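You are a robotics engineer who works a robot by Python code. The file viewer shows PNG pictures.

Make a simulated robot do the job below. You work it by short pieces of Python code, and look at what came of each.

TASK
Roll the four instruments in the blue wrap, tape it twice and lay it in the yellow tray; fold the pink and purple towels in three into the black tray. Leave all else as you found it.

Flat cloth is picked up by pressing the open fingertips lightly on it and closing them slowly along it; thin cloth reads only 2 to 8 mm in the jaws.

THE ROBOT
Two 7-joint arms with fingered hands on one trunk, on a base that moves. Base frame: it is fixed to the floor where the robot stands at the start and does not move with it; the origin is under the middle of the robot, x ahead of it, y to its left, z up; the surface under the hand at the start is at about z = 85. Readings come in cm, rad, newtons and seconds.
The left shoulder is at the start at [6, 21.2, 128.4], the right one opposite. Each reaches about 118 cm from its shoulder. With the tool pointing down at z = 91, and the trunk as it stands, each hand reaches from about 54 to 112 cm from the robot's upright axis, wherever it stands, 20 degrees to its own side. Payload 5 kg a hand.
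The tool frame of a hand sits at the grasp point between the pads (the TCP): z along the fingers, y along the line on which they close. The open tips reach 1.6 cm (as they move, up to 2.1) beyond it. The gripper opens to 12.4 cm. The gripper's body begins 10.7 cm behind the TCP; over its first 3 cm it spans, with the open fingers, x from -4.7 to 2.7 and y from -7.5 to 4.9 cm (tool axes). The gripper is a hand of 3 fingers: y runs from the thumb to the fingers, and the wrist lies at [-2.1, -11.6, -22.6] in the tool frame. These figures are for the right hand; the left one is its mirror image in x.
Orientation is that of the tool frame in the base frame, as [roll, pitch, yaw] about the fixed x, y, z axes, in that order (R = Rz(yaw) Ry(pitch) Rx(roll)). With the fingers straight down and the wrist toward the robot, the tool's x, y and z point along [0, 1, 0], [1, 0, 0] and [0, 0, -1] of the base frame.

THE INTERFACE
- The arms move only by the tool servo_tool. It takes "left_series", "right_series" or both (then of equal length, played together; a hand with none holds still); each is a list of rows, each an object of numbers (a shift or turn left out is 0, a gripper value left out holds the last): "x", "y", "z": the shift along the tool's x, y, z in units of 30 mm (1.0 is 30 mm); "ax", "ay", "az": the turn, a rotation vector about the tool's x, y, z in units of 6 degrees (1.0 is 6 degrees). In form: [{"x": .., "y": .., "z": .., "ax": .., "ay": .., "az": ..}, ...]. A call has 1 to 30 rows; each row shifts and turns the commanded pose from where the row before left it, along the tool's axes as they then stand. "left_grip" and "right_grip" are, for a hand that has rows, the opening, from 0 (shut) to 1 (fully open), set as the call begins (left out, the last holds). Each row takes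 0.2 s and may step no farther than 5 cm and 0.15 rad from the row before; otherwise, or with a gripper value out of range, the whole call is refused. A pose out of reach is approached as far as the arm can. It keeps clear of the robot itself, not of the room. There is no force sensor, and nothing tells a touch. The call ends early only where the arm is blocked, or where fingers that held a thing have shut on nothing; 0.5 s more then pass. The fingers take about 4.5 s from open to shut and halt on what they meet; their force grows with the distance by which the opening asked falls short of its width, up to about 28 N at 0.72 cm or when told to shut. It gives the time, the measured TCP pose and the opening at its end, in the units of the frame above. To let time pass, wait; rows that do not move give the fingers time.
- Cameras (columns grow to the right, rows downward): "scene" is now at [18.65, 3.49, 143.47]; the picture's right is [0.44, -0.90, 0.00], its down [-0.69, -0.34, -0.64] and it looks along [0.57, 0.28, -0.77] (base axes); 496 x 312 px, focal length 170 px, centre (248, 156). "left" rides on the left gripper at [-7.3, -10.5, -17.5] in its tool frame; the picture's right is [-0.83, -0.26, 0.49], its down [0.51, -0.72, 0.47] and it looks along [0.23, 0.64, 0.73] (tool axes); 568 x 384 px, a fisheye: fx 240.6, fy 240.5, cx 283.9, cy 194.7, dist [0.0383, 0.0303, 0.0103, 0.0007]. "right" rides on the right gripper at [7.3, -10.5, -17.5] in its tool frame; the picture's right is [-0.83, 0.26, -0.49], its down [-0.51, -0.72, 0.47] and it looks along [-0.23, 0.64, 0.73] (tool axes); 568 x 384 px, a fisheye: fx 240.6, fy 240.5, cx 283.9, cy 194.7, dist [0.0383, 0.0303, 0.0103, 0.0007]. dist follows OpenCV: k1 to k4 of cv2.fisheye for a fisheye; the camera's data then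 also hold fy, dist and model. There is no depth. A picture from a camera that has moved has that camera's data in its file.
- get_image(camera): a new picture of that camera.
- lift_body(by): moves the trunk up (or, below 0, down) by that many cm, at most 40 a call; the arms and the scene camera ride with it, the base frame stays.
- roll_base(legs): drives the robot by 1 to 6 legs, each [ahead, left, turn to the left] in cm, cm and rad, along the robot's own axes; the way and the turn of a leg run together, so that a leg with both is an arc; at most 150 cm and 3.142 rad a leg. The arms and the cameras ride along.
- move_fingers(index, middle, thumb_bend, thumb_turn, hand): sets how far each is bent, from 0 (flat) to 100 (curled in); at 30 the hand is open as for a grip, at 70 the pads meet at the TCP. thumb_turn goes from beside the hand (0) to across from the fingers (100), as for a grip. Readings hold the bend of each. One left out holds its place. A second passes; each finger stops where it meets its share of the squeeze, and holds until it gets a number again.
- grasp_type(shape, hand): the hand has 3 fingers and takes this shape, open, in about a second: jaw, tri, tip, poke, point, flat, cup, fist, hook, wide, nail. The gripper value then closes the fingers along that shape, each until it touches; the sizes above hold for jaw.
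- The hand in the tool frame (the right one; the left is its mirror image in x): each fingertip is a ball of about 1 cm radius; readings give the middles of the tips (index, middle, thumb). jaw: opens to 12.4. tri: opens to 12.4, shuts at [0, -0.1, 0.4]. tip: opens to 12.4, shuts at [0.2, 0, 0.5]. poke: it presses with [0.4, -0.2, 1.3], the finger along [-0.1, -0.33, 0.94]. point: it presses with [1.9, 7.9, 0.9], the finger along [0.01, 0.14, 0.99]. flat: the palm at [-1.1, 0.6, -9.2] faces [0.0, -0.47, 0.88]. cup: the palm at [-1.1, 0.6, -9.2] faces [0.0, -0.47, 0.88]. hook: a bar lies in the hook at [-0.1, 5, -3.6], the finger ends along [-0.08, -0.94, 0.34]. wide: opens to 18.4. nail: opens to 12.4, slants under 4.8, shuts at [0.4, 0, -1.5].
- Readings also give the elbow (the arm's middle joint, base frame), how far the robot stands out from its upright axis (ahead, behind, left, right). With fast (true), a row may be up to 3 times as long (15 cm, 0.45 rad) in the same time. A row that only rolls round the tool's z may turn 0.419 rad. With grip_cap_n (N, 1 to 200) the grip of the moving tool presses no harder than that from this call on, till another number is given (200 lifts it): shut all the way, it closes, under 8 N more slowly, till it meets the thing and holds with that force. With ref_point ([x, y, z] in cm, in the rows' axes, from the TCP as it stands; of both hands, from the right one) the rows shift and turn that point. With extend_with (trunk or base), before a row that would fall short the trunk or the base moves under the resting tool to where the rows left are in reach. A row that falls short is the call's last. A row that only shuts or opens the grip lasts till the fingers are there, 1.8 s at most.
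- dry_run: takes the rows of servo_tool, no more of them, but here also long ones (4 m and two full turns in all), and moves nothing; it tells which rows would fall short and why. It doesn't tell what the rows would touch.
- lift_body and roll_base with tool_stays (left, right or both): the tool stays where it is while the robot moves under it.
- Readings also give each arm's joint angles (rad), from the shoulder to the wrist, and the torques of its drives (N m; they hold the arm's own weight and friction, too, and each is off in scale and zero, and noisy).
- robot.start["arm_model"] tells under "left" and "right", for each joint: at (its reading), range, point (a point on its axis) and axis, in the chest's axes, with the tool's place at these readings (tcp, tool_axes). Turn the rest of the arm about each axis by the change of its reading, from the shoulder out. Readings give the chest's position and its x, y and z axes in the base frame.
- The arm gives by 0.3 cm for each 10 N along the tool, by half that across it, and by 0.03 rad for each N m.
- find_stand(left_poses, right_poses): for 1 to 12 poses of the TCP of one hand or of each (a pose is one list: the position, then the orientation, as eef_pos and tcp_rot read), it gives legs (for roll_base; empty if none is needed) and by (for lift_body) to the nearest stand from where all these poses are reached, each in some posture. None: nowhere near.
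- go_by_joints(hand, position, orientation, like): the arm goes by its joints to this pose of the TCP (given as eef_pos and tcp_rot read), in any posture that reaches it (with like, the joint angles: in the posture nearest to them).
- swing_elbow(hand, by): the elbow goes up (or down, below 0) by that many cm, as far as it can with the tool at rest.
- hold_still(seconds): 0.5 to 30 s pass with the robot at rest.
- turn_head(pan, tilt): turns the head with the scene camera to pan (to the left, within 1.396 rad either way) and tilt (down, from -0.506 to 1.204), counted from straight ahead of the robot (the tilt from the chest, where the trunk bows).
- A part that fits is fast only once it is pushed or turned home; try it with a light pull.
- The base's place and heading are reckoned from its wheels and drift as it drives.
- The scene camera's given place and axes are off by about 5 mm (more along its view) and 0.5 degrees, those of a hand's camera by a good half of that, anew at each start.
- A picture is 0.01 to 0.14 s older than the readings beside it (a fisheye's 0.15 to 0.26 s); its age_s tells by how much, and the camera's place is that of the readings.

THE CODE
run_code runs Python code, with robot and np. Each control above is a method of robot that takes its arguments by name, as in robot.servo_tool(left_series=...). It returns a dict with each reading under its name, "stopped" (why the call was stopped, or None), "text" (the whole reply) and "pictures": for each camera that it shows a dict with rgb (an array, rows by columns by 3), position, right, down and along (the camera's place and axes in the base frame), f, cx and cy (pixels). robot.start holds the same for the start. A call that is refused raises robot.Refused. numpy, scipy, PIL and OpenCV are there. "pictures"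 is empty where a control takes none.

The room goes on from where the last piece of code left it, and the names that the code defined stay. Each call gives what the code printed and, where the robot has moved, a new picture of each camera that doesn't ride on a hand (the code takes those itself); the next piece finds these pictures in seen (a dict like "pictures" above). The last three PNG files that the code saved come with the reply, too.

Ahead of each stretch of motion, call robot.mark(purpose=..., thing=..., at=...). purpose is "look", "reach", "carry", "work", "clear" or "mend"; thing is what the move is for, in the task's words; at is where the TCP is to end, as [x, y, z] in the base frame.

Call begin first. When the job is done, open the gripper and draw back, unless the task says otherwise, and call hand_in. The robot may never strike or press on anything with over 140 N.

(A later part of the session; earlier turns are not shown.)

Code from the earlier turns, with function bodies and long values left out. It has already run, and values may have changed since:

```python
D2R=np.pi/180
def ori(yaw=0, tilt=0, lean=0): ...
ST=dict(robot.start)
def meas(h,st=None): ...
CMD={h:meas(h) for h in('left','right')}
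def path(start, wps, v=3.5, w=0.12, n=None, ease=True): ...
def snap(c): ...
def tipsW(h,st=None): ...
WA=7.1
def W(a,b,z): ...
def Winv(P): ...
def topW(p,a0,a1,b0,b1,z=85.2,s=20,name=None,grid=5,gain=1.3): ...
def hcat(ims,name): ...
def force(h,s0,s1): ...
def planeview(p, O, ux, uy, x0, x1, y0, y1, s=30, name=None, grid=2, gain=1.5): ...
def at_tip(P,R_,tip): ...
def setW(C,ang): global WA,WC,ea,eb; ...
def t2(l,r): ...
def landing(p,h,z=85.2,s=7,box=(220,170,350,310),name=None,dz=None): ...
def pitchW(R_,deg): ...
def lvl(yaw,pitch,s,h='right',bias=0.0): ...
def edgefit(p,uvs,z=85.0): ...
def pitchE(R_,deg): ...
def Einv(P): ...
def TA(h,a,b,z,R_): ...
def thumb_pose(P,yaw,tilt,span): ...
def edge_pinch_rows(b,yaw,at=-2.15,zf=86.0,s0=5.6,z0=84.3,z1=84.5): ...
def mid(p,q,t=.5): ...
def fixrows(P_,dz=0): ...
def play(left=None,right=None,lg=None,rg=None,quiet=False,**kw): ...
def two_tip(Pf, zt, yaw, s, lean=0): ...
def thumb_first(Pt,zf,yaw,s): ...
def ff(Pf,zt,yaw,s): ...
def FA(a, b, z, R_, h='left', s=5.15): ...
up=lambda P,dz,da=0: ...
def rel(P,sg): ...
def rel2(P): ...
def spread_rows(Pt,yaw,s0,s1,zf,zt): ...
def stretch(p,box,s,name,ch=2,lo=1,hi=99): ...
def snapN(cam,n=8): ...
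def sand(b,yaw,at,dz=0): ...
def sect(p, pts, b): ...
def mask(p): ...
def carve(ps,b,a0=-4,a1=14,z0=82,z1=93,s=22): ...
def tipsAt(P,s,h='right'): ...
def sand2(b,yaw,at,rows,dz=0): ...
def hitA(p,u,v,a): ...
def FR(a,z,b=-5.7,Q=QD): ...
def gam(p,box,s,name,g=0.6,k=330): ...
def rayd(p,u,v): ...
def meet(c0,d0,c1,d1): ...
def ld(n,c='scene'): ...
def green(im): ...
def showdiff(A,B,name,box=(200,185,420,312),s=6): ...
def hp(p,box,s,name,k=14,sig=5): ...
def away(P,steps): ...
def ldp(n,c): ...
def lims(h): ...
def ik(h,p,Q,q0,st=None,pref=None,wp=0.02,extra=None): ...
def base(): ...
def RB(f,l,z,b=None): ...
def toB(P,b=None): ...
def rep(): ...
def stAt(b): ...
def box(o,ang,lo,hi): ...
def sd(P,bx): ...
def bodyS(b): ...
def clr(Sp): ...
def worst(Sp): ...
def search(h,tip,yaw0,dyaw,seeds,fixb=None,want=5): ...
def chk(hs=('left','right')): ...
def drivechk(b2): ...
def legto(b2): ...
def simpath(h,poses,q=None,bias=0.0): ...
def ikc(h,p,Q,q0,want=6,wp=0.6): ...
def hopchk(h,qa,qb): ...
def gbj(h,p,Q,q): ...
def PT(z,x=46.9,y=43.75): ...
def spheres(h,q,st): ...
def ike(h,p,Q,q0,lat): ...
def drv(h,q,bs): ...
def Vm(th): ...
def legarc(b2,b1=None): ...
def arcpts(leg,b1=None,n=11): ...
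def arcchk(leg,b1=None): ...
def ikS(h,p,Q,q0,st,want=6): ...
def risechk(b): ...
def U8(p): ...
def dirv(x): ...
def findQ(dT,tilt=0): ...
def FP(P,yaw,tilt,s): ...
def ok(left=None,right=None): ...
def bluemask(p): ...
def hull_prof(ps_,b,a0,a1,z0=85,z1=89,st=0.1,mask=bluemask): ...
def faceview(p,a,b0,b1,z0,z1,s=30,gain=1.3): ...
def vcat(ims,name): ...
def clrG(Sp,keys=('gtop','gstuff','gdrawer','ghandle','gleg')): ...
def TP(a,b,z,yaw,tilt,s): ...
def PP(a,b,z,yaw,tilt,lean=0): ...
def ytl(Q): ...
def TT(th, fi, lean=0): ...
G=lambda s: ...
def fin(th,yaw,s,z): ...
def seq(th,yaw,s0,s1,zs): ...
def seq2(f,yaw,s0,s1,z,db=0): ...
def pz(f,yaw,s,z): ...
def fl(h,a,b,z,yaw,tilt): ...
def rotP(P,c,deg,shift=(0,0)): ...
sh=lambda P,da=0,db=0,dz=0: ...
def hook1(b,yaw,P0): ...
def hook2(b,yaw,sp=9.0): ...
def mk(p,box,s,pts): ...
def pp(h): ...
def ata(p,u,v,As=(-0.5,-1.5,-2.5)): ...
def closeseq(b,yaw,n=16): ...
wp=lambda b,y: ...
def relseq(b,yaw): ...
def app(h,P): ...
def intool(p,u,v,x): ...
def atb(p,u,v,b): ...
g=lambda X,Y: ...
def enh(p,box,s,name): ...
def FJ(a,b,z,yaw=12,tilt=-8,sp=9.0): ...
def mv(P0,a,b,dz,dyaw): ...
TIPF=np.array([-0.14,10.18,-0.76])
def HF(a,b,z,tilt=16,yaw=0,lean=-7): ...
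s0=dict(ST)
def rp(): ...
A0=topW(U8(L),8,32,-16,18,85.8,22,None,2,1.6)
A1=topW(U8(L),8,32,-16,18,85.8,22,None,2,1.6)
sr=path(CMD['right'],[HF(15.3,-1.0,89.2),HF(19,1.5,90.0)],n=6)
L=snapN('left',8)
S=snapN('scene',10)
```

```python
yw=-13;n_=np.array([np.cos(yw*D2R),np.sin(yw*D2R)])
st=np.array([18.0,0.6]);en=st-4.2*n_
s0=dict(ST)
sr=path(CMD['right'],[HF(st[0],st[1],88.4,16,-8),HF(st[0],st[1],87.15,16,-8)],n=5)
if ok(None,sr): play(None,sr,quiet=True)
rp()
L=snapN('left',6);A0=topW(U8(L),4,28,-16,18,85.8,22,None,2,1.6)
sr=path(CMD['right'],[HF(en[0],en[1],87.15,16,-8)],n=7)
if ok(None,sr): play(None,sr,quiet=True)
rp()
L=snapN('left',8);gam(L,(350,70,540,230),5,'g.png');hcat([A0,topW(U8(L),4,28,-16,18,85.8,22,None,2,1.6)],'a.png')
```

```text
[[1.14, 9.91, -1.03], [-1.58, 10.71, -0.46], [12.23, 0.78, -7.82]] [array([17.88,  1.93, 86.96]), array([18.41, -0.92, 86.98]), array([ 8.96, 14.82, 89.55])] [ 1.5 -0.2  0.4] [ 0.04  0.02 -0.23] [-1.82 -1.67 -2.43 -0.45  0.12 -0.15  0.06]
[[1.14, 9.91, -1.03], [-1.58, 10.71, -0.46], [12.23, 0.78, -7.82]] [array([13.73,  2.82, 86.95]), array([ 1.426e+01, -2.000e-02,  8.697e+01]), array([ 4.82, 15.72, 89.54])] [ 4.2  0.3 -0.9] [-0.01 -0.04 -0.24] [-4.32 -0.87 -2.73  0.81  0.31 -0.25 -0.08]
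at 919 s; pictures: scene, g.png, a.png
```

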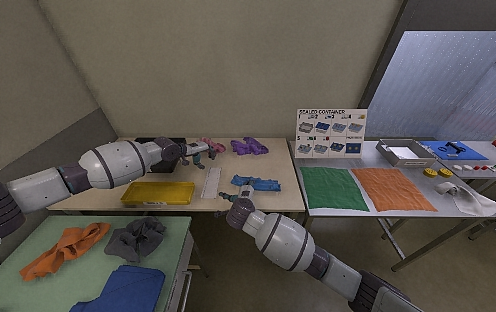

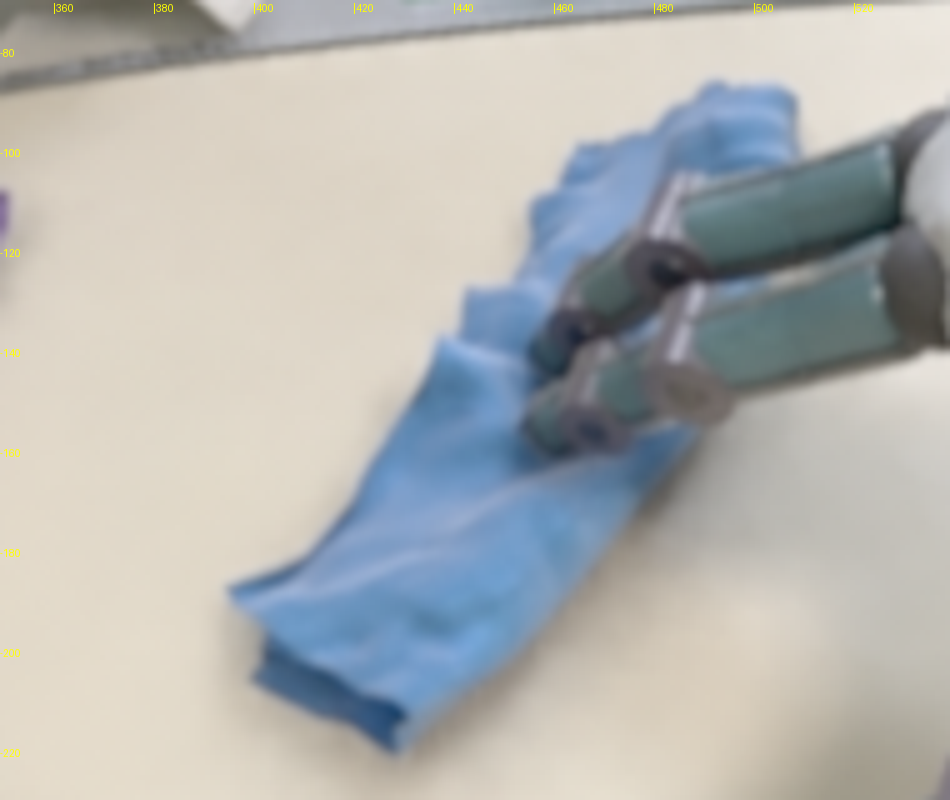

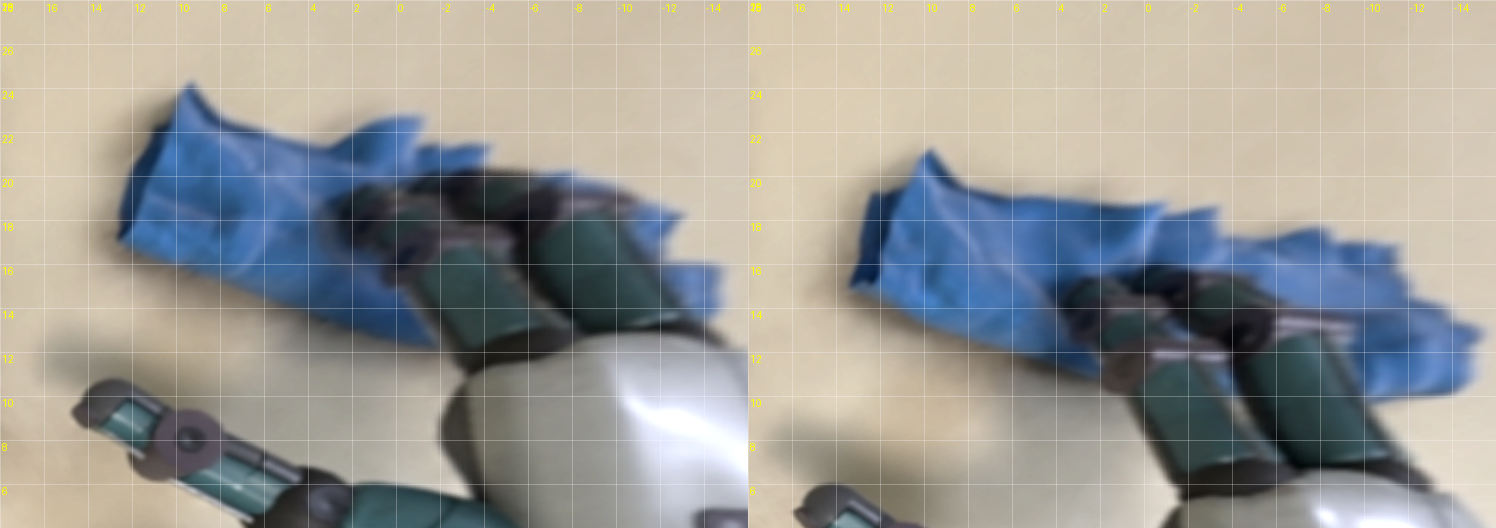

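```python
en2=en-2.8*n_
sr=path(CMD['right'],[HF(en2[0],en2[1],87.15,16,-8)],n=5)
sr+=path(sr[-1],[HF(en2[0],en2[1],89.2,16,-8),HF(13.5,-2,91.0,12,-8)],n=6)
if ok(None,sr): play(None,sr,quiet=True)
rp()
L=snapN('left',12);gam(L,(370,70,560,230),5,'g.png');topW(U8(L),2,26,-16,18,86.0,26,'a.png',2,1.6);R_=snapN('right',10);gam(R_,(100,60,400,300),4,'b.png')
```

```text
[[1.14, 9.91, -1.03], [-1.49, 10.57, -0.41], [12.23, 0.78, -7.82]] [array([13.41, -0.62, 90.83]), array([13.82, -3.37, 90.7 ]), array([ 4.73, 12.27, 94.14])] [-0.   0.5 -0.2] [ 0.05  0.02 -0.24] [-3.32 -0.49 -0.27  0.28 -0.29 -0.13  0.17]
at 921 s; pictures: scene, g.png, a.png, b.png
```

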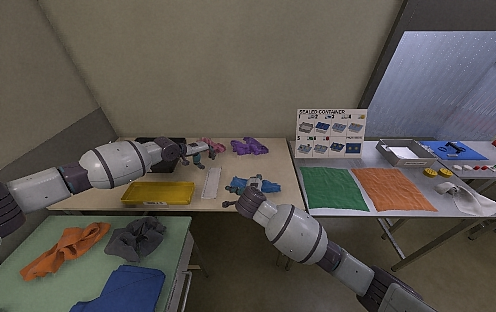

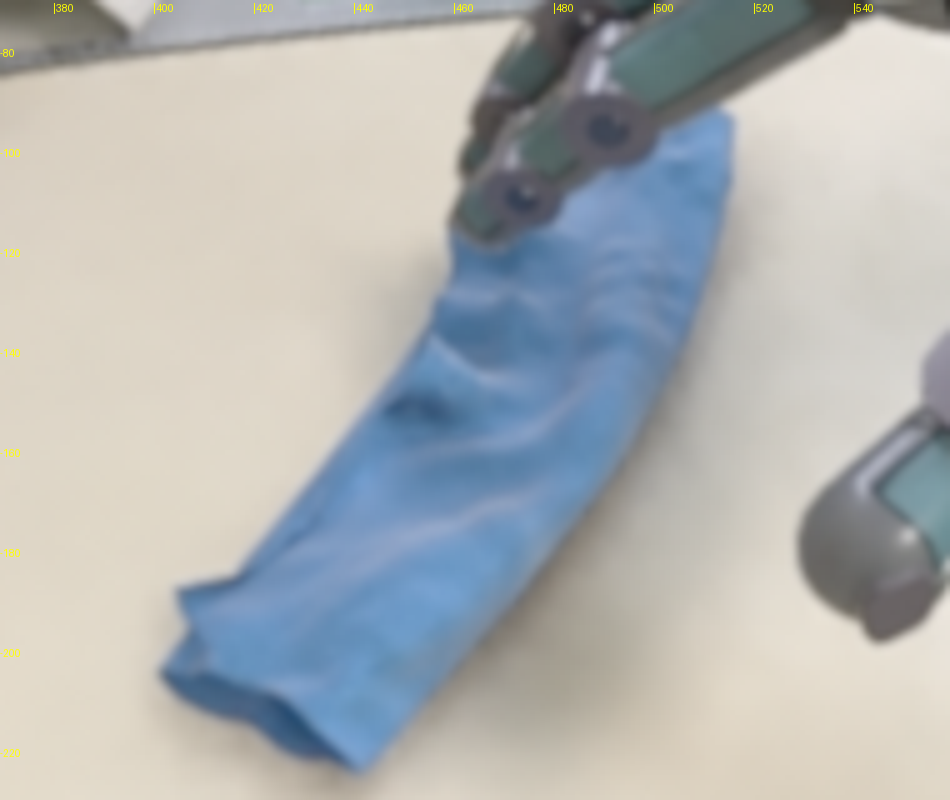

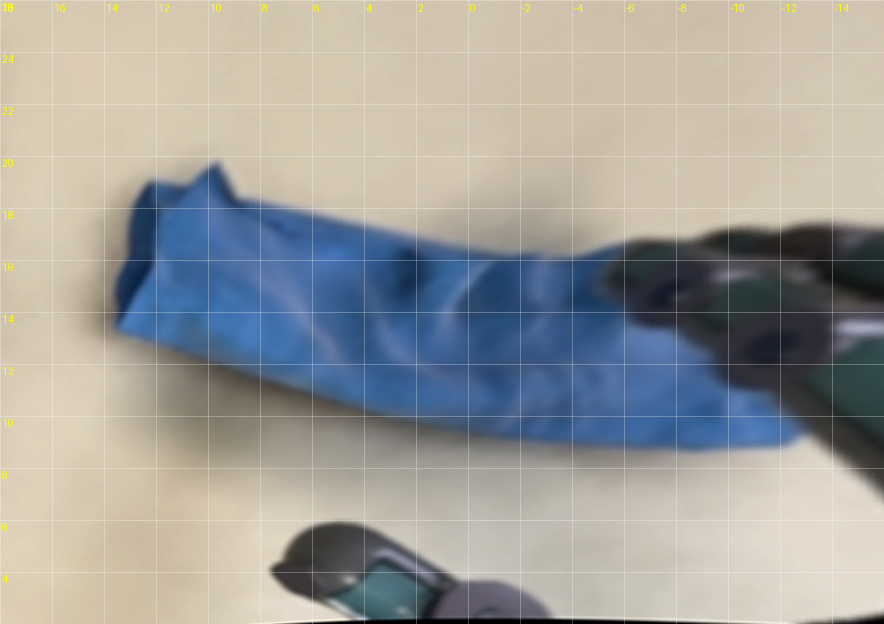

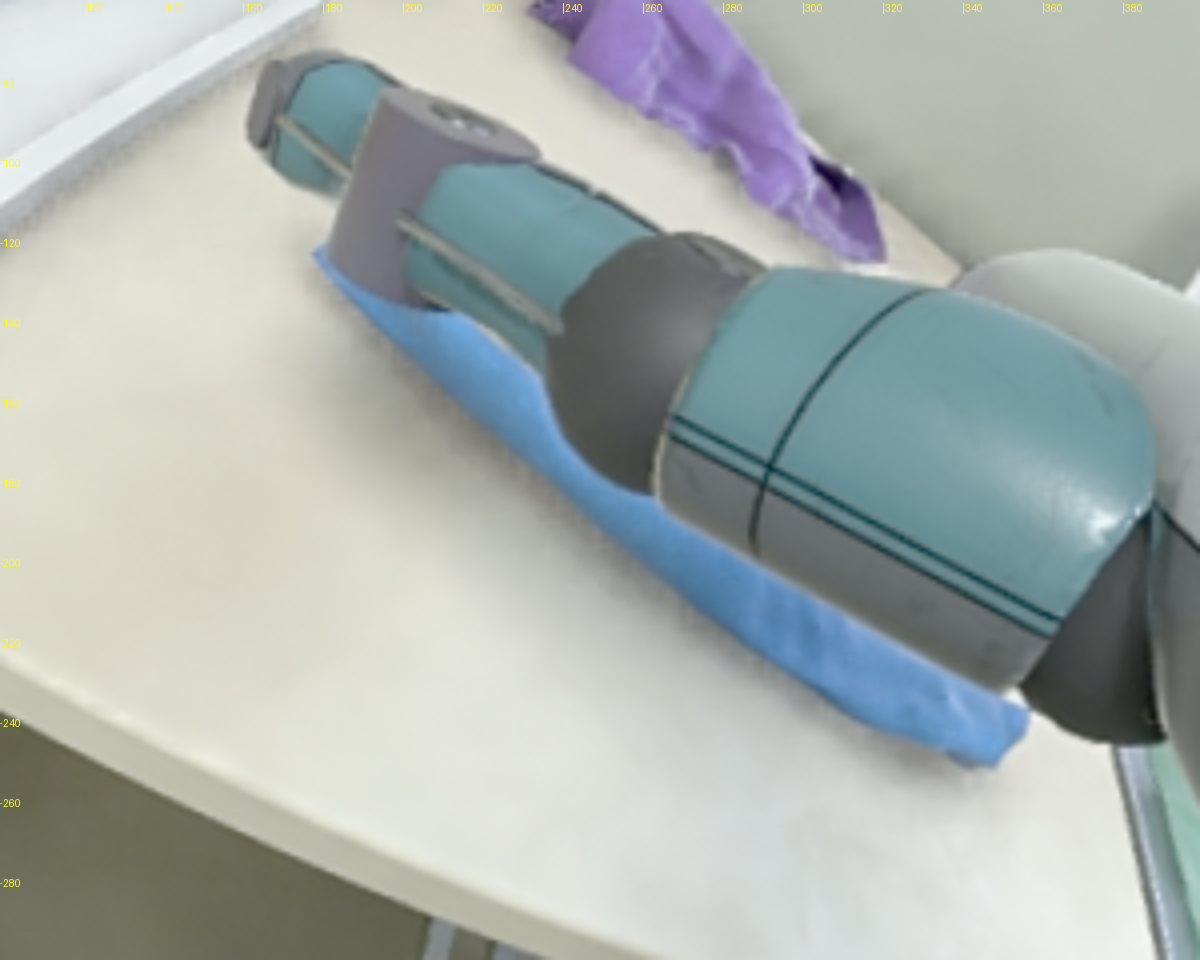

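```python
yw=-9;n_=np.array([np.cos(yw*D2R),np.sin(yw*D2R)])
st=np.array([14.7,-0.8]);en=st-5.2*n_
s0=dict(ST)
sr=path(CMD['right'],[HF(st[0],st[1],88.6,16,-8),HF(st[0],st[1],87.12,16,-8)],n=6)
sr+=path(sr[-1],[HF(en[0],en[1],87.12,16,-8)],n=9)
if ok(None,sr): play(None,sr,quiet=True)
rp()
L=snapN('left',12);gam(L,(370,70,560,230),5,'g.png');topW(U8(L),2,26,-16,18,86.0,26,'a.png',2,1.6)
```

```text
[[1.25, 9.93, -1.2], [-1.57, 10.72, -0.52], [12.23, 0.78, -7.82]] [array([ 9.42,  1.39, 87.12]), array([ 9.96, -1.56, 87.02]), array([ 0.48, 14.12, 89.62])] [ 2.4 -0.2  3.2] [ 0.04 -0.05 -0.22] [-5.22  0.38 -3.24 -1.16  0.76 -0.18 -0.22]
at 925 s; pictures: scene, g.png, a.png
```

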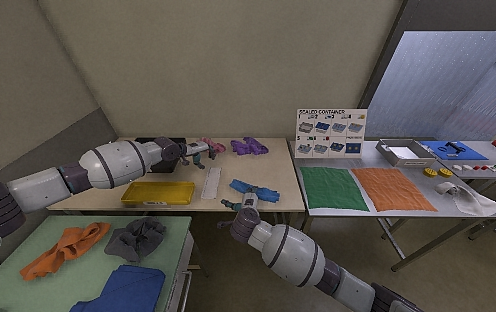

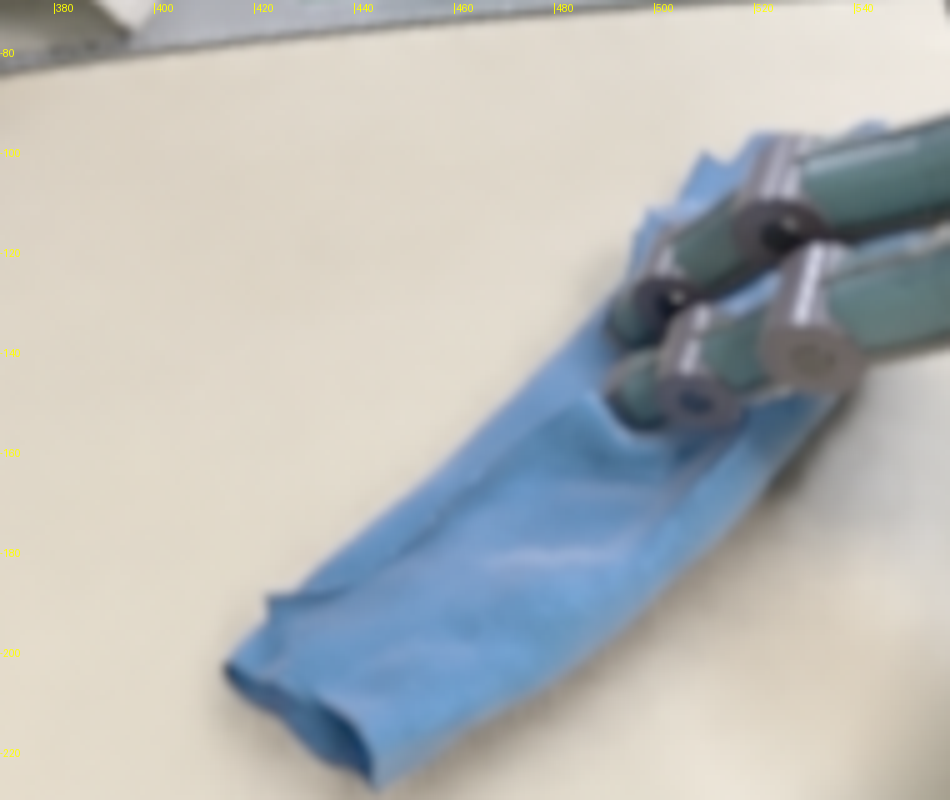

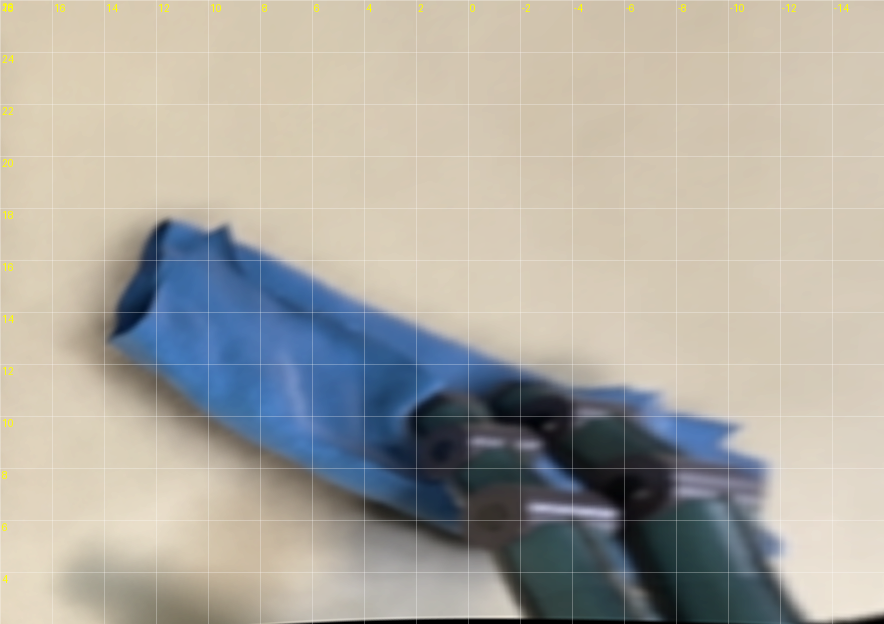

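```python
sr=path(CMD['right'],[HF(en[0],en[1],89.5,16,-8),(W(7,-2,90.5),ori(WA-12,8)),(W(9,-3,93),ori(WA-20,0))],n=9)
if ok(None,sr):
    robot.mark(purpose='reach',thing='blue wrap',at=[float(x) for x in W(9,0,87)])
    play(None,sr,quiet=True)
    play(None,[CMD['right']]*9,None,G(10.5),quiet=True)
print(ST['right_shape'],ST['right_fingertips'],ST['right_bend'])
L=snapN('left',12);R_=snapN('right',12);S=snapN('scene',12)
gam(R_,(100,120,420,384),4,'g.png');hcat([topW(U8(L),-2,22,-16,18,86.0,22,None,2,1.6),topW(U8(R_),-2,22,-16,18,86.0,22,None,2,1.6)],'a.png');gam(L,(390,70,568,240),5,'b.png')
```

```text
jaw [[0.76, 5.23, 0.5], [-1.46, 5.25, 0.48], [-0.02, -5.32, 0.41]] [43.0, 43.0, 43.0, 99.0]
at 931 s; pictures: scene, g.png, a.png, b.png
```

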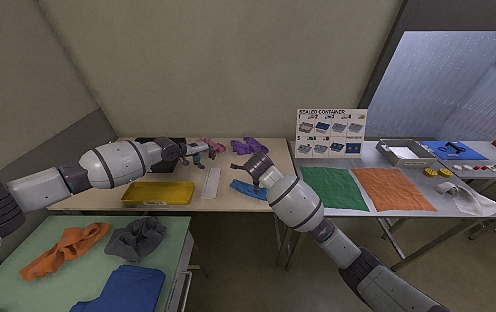

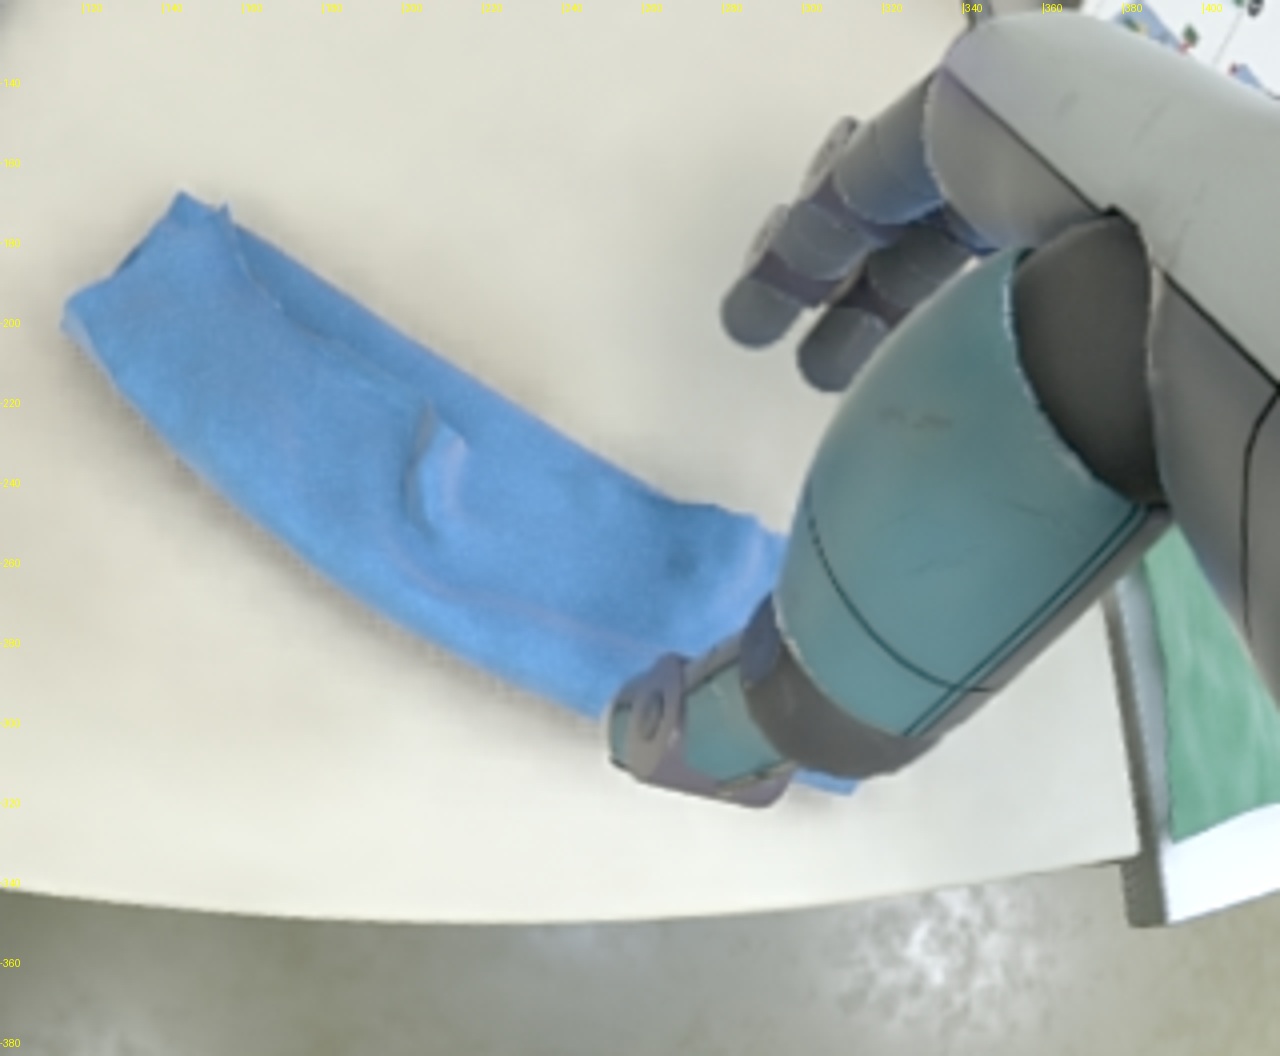

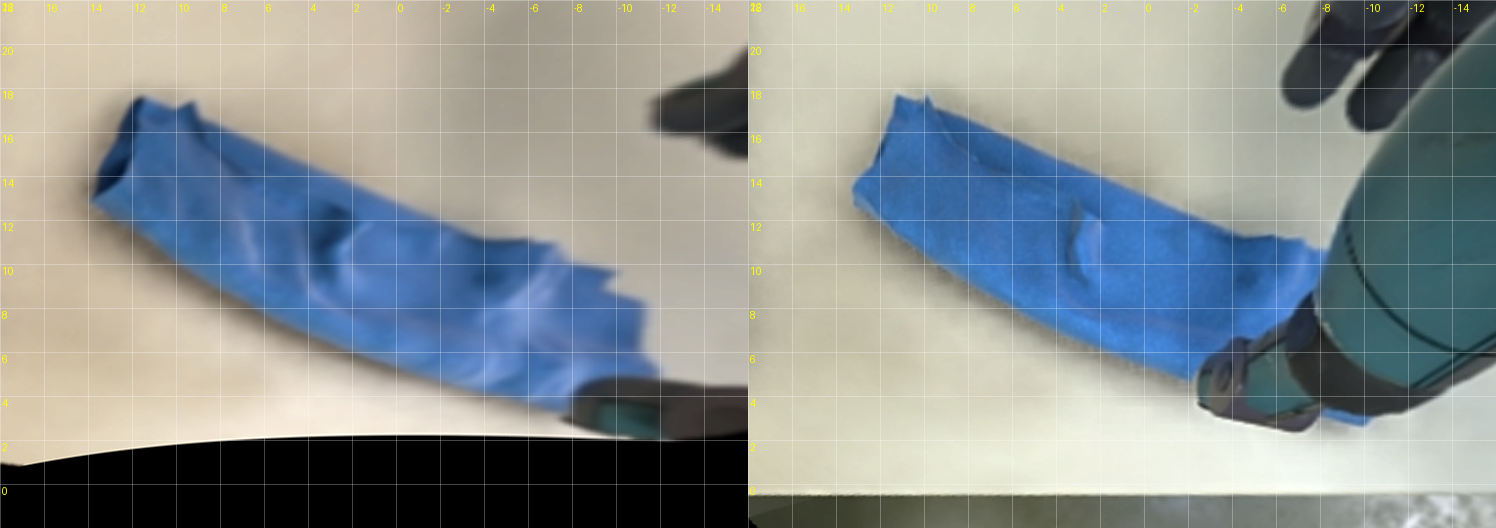

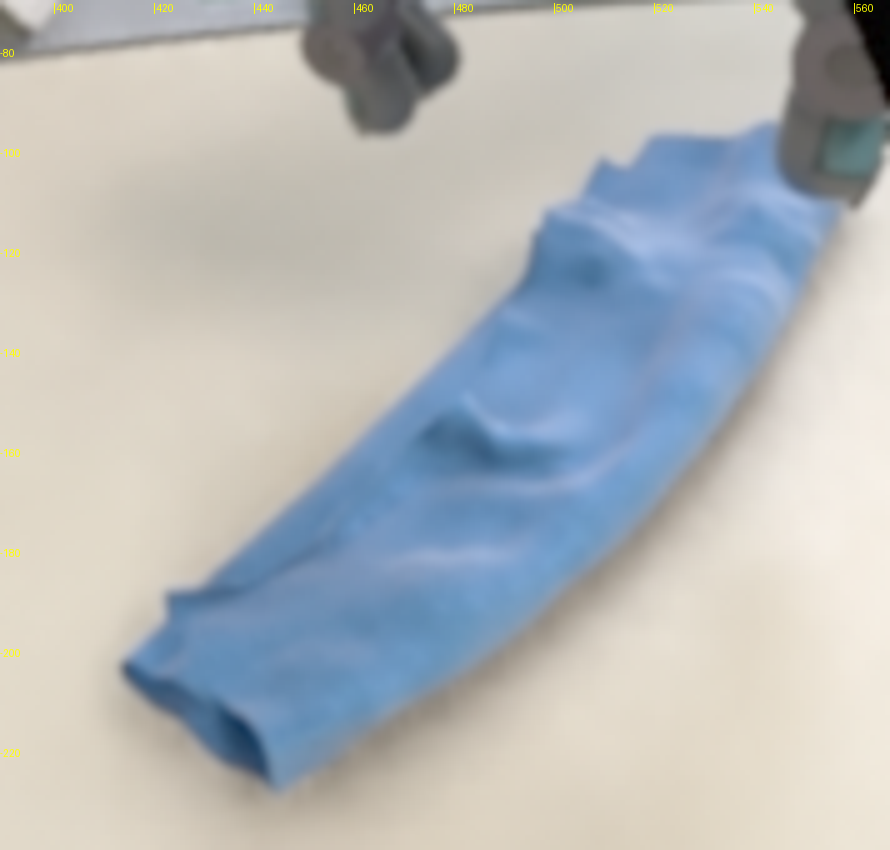

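```python
th=(5.0,-6.0,86.85);fi=(6.9,5.0,86.85);sp=float(np.hypot(1.9,11))
P=TT(th,fi);print(ytl(P[1]),sp)
sr=path(CMD['right'],[(W(7,-1.5,92),ori(WA+30,0)),up(P,2.2)],n=17)
if ok(None,sr):
    robot.mark(purpose='mend',thing='blue wrap',at=[float(x) for x in P[0]])
    play(None,sr,None,G(sp),quiet=True)
s0=dict(ST);rp()
R_=snapN('right',8);L=snapN('left',8)
landing(U8(R_),'right',86,4,(120,120,400,384),'g.png');hcat([topW(U8(L),-2,22,-16,18,86.0,22,None,2,1.6),topW(U8(R_),-2,22,-16,18,86.0,22,None,2,1.6)],'a.png')
```

```text
(np.float64(80.2), np.float64(0.5), np.float64(0.0)) 11.16288493177279
[[0.81, 5.47, 0.49], [-1.51, 5.45, 0.51], [-0.05, -5.58, 0.4]] [array([ 6.09,  4.99, 88.73]), array([ 8.37,  4.57, 88.71]), array([ 5.  , -6.04, 88.72])] [0. 0. 0.] [-0.01 -0.04 -0.33] [0. 0. 0. 0. 0. 0. 0.]
at 935 s; pictures: scene, tmp.png, g.png, a.png
```

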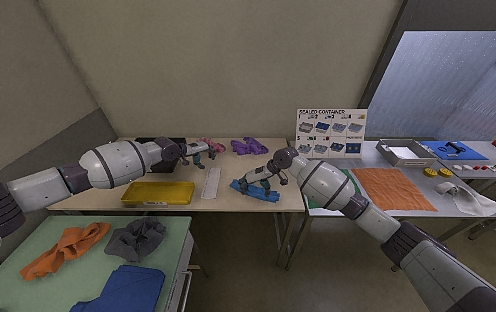

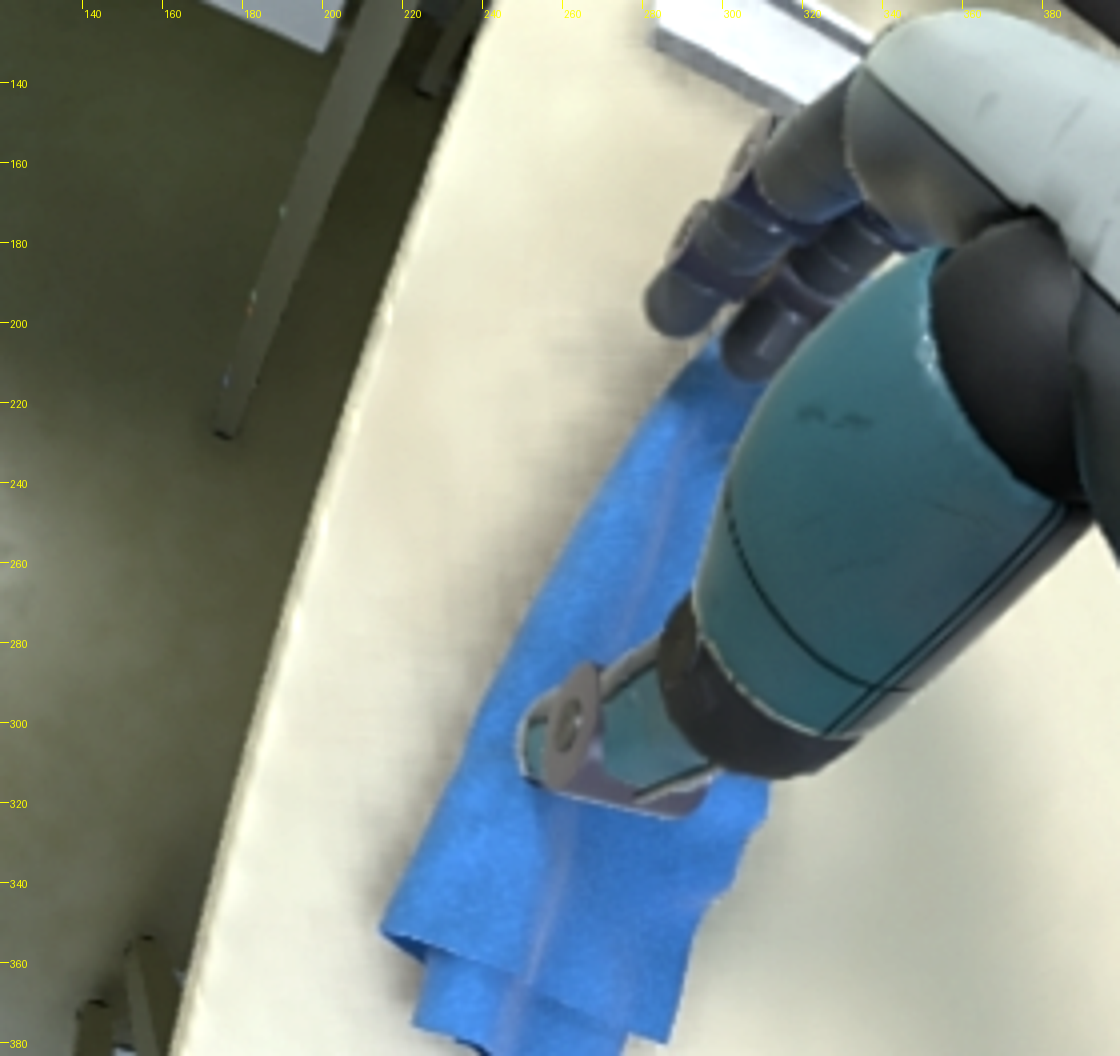

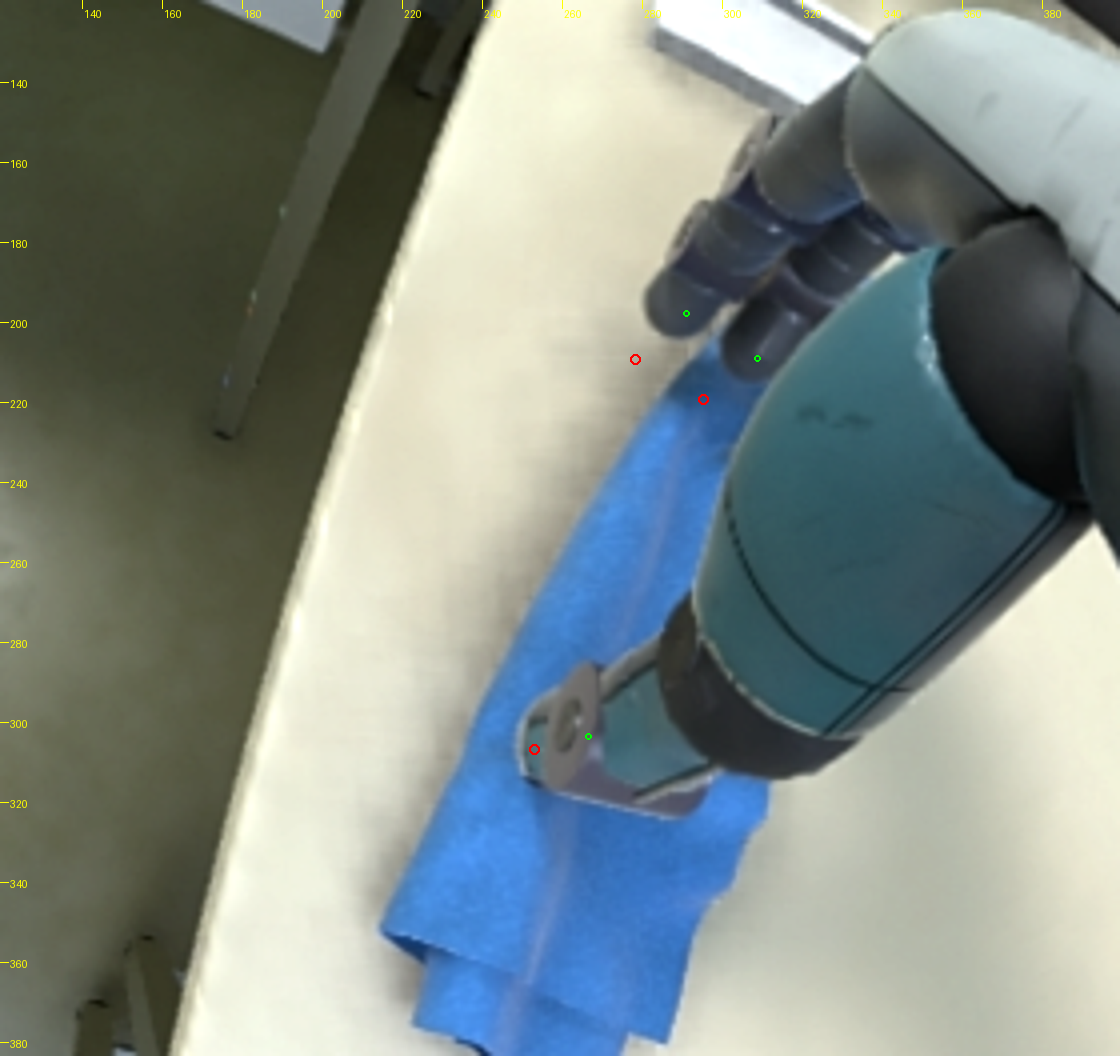

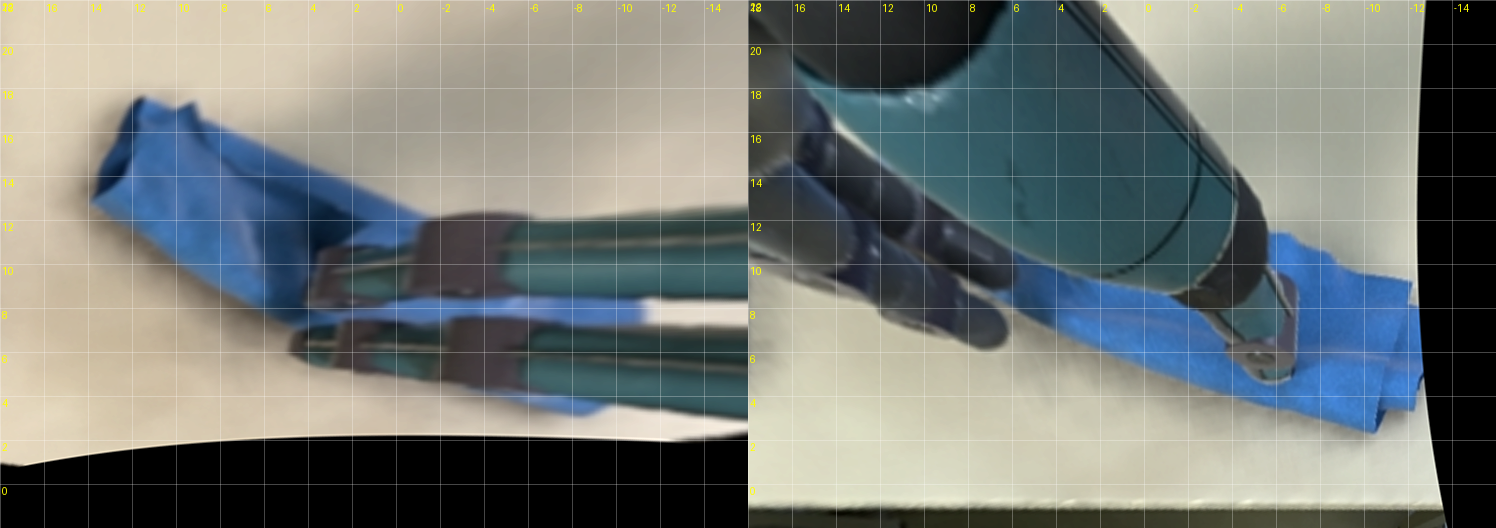

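```python
P1=sh(CMD['right'],0.15,0,-2.45)
play(None,path(CMD['right'],[P1],n=5),quiet=True);rp()
```

```text
[[0.81, 5.47, 0.49], [-1.51, 5.45, 0.51], [-0.01, -5.64, 0.44]] [array([ 6.28,  5.  , 86.38]), array([ 8.56,  4.57, 86.36]), array([ 5.11, -6.08, 86.33])] [-0.3 -0.8  1.9] [ 0.01 -0.03 -0.23] [-2.47  0.75  0.12 -1.45  0.05  0.07 -0.12]
at 936 s; pictures: scene
```

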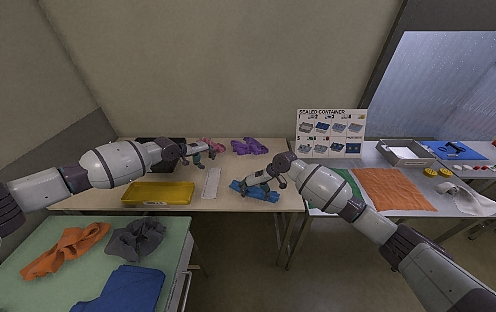

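```python
P2=sh(P1,0,0,-0.27);c=P2[0].copy()
sr=[P2]+path(P2,[rotP(P2,c,18,(11,0.8))],n=14)
if ok(None,sr):
    robot.mark(purpose='carry',thing='blue wrap',at=[float(x) for x in sr[-1][0]])
    play(None,sr,quiet=True)
rp()
R_=snapN('right',8);L=snapN('left',8)
gam(R_,(120,120,400,384),4,'g.png');hcat([topW(U8(L),8,32,-16,18,86.0,22,None,2,1.6),topW(U8(R_),8,32,-16,18,86.0,22,None,2,1.6)],'a.png')
```

```text
[[0.81, 5.47, 0.49], [-1.56, 5.56, 0.56], [0.02, -5.64, 0.44]] [array([15.58,  5.58, 86.22]), array([17.91,  6.  , 86.15]), array([17.9 , -5.32, 86.13])] [-0.5  0.9 -0.2] [ 0.04 -0.02 -0.14] [ 7.11 -3.4  -2.93 -3.   -0.23 -0.21 -0.15]
at 939 s; pictures: scene, g.png, a.png
```

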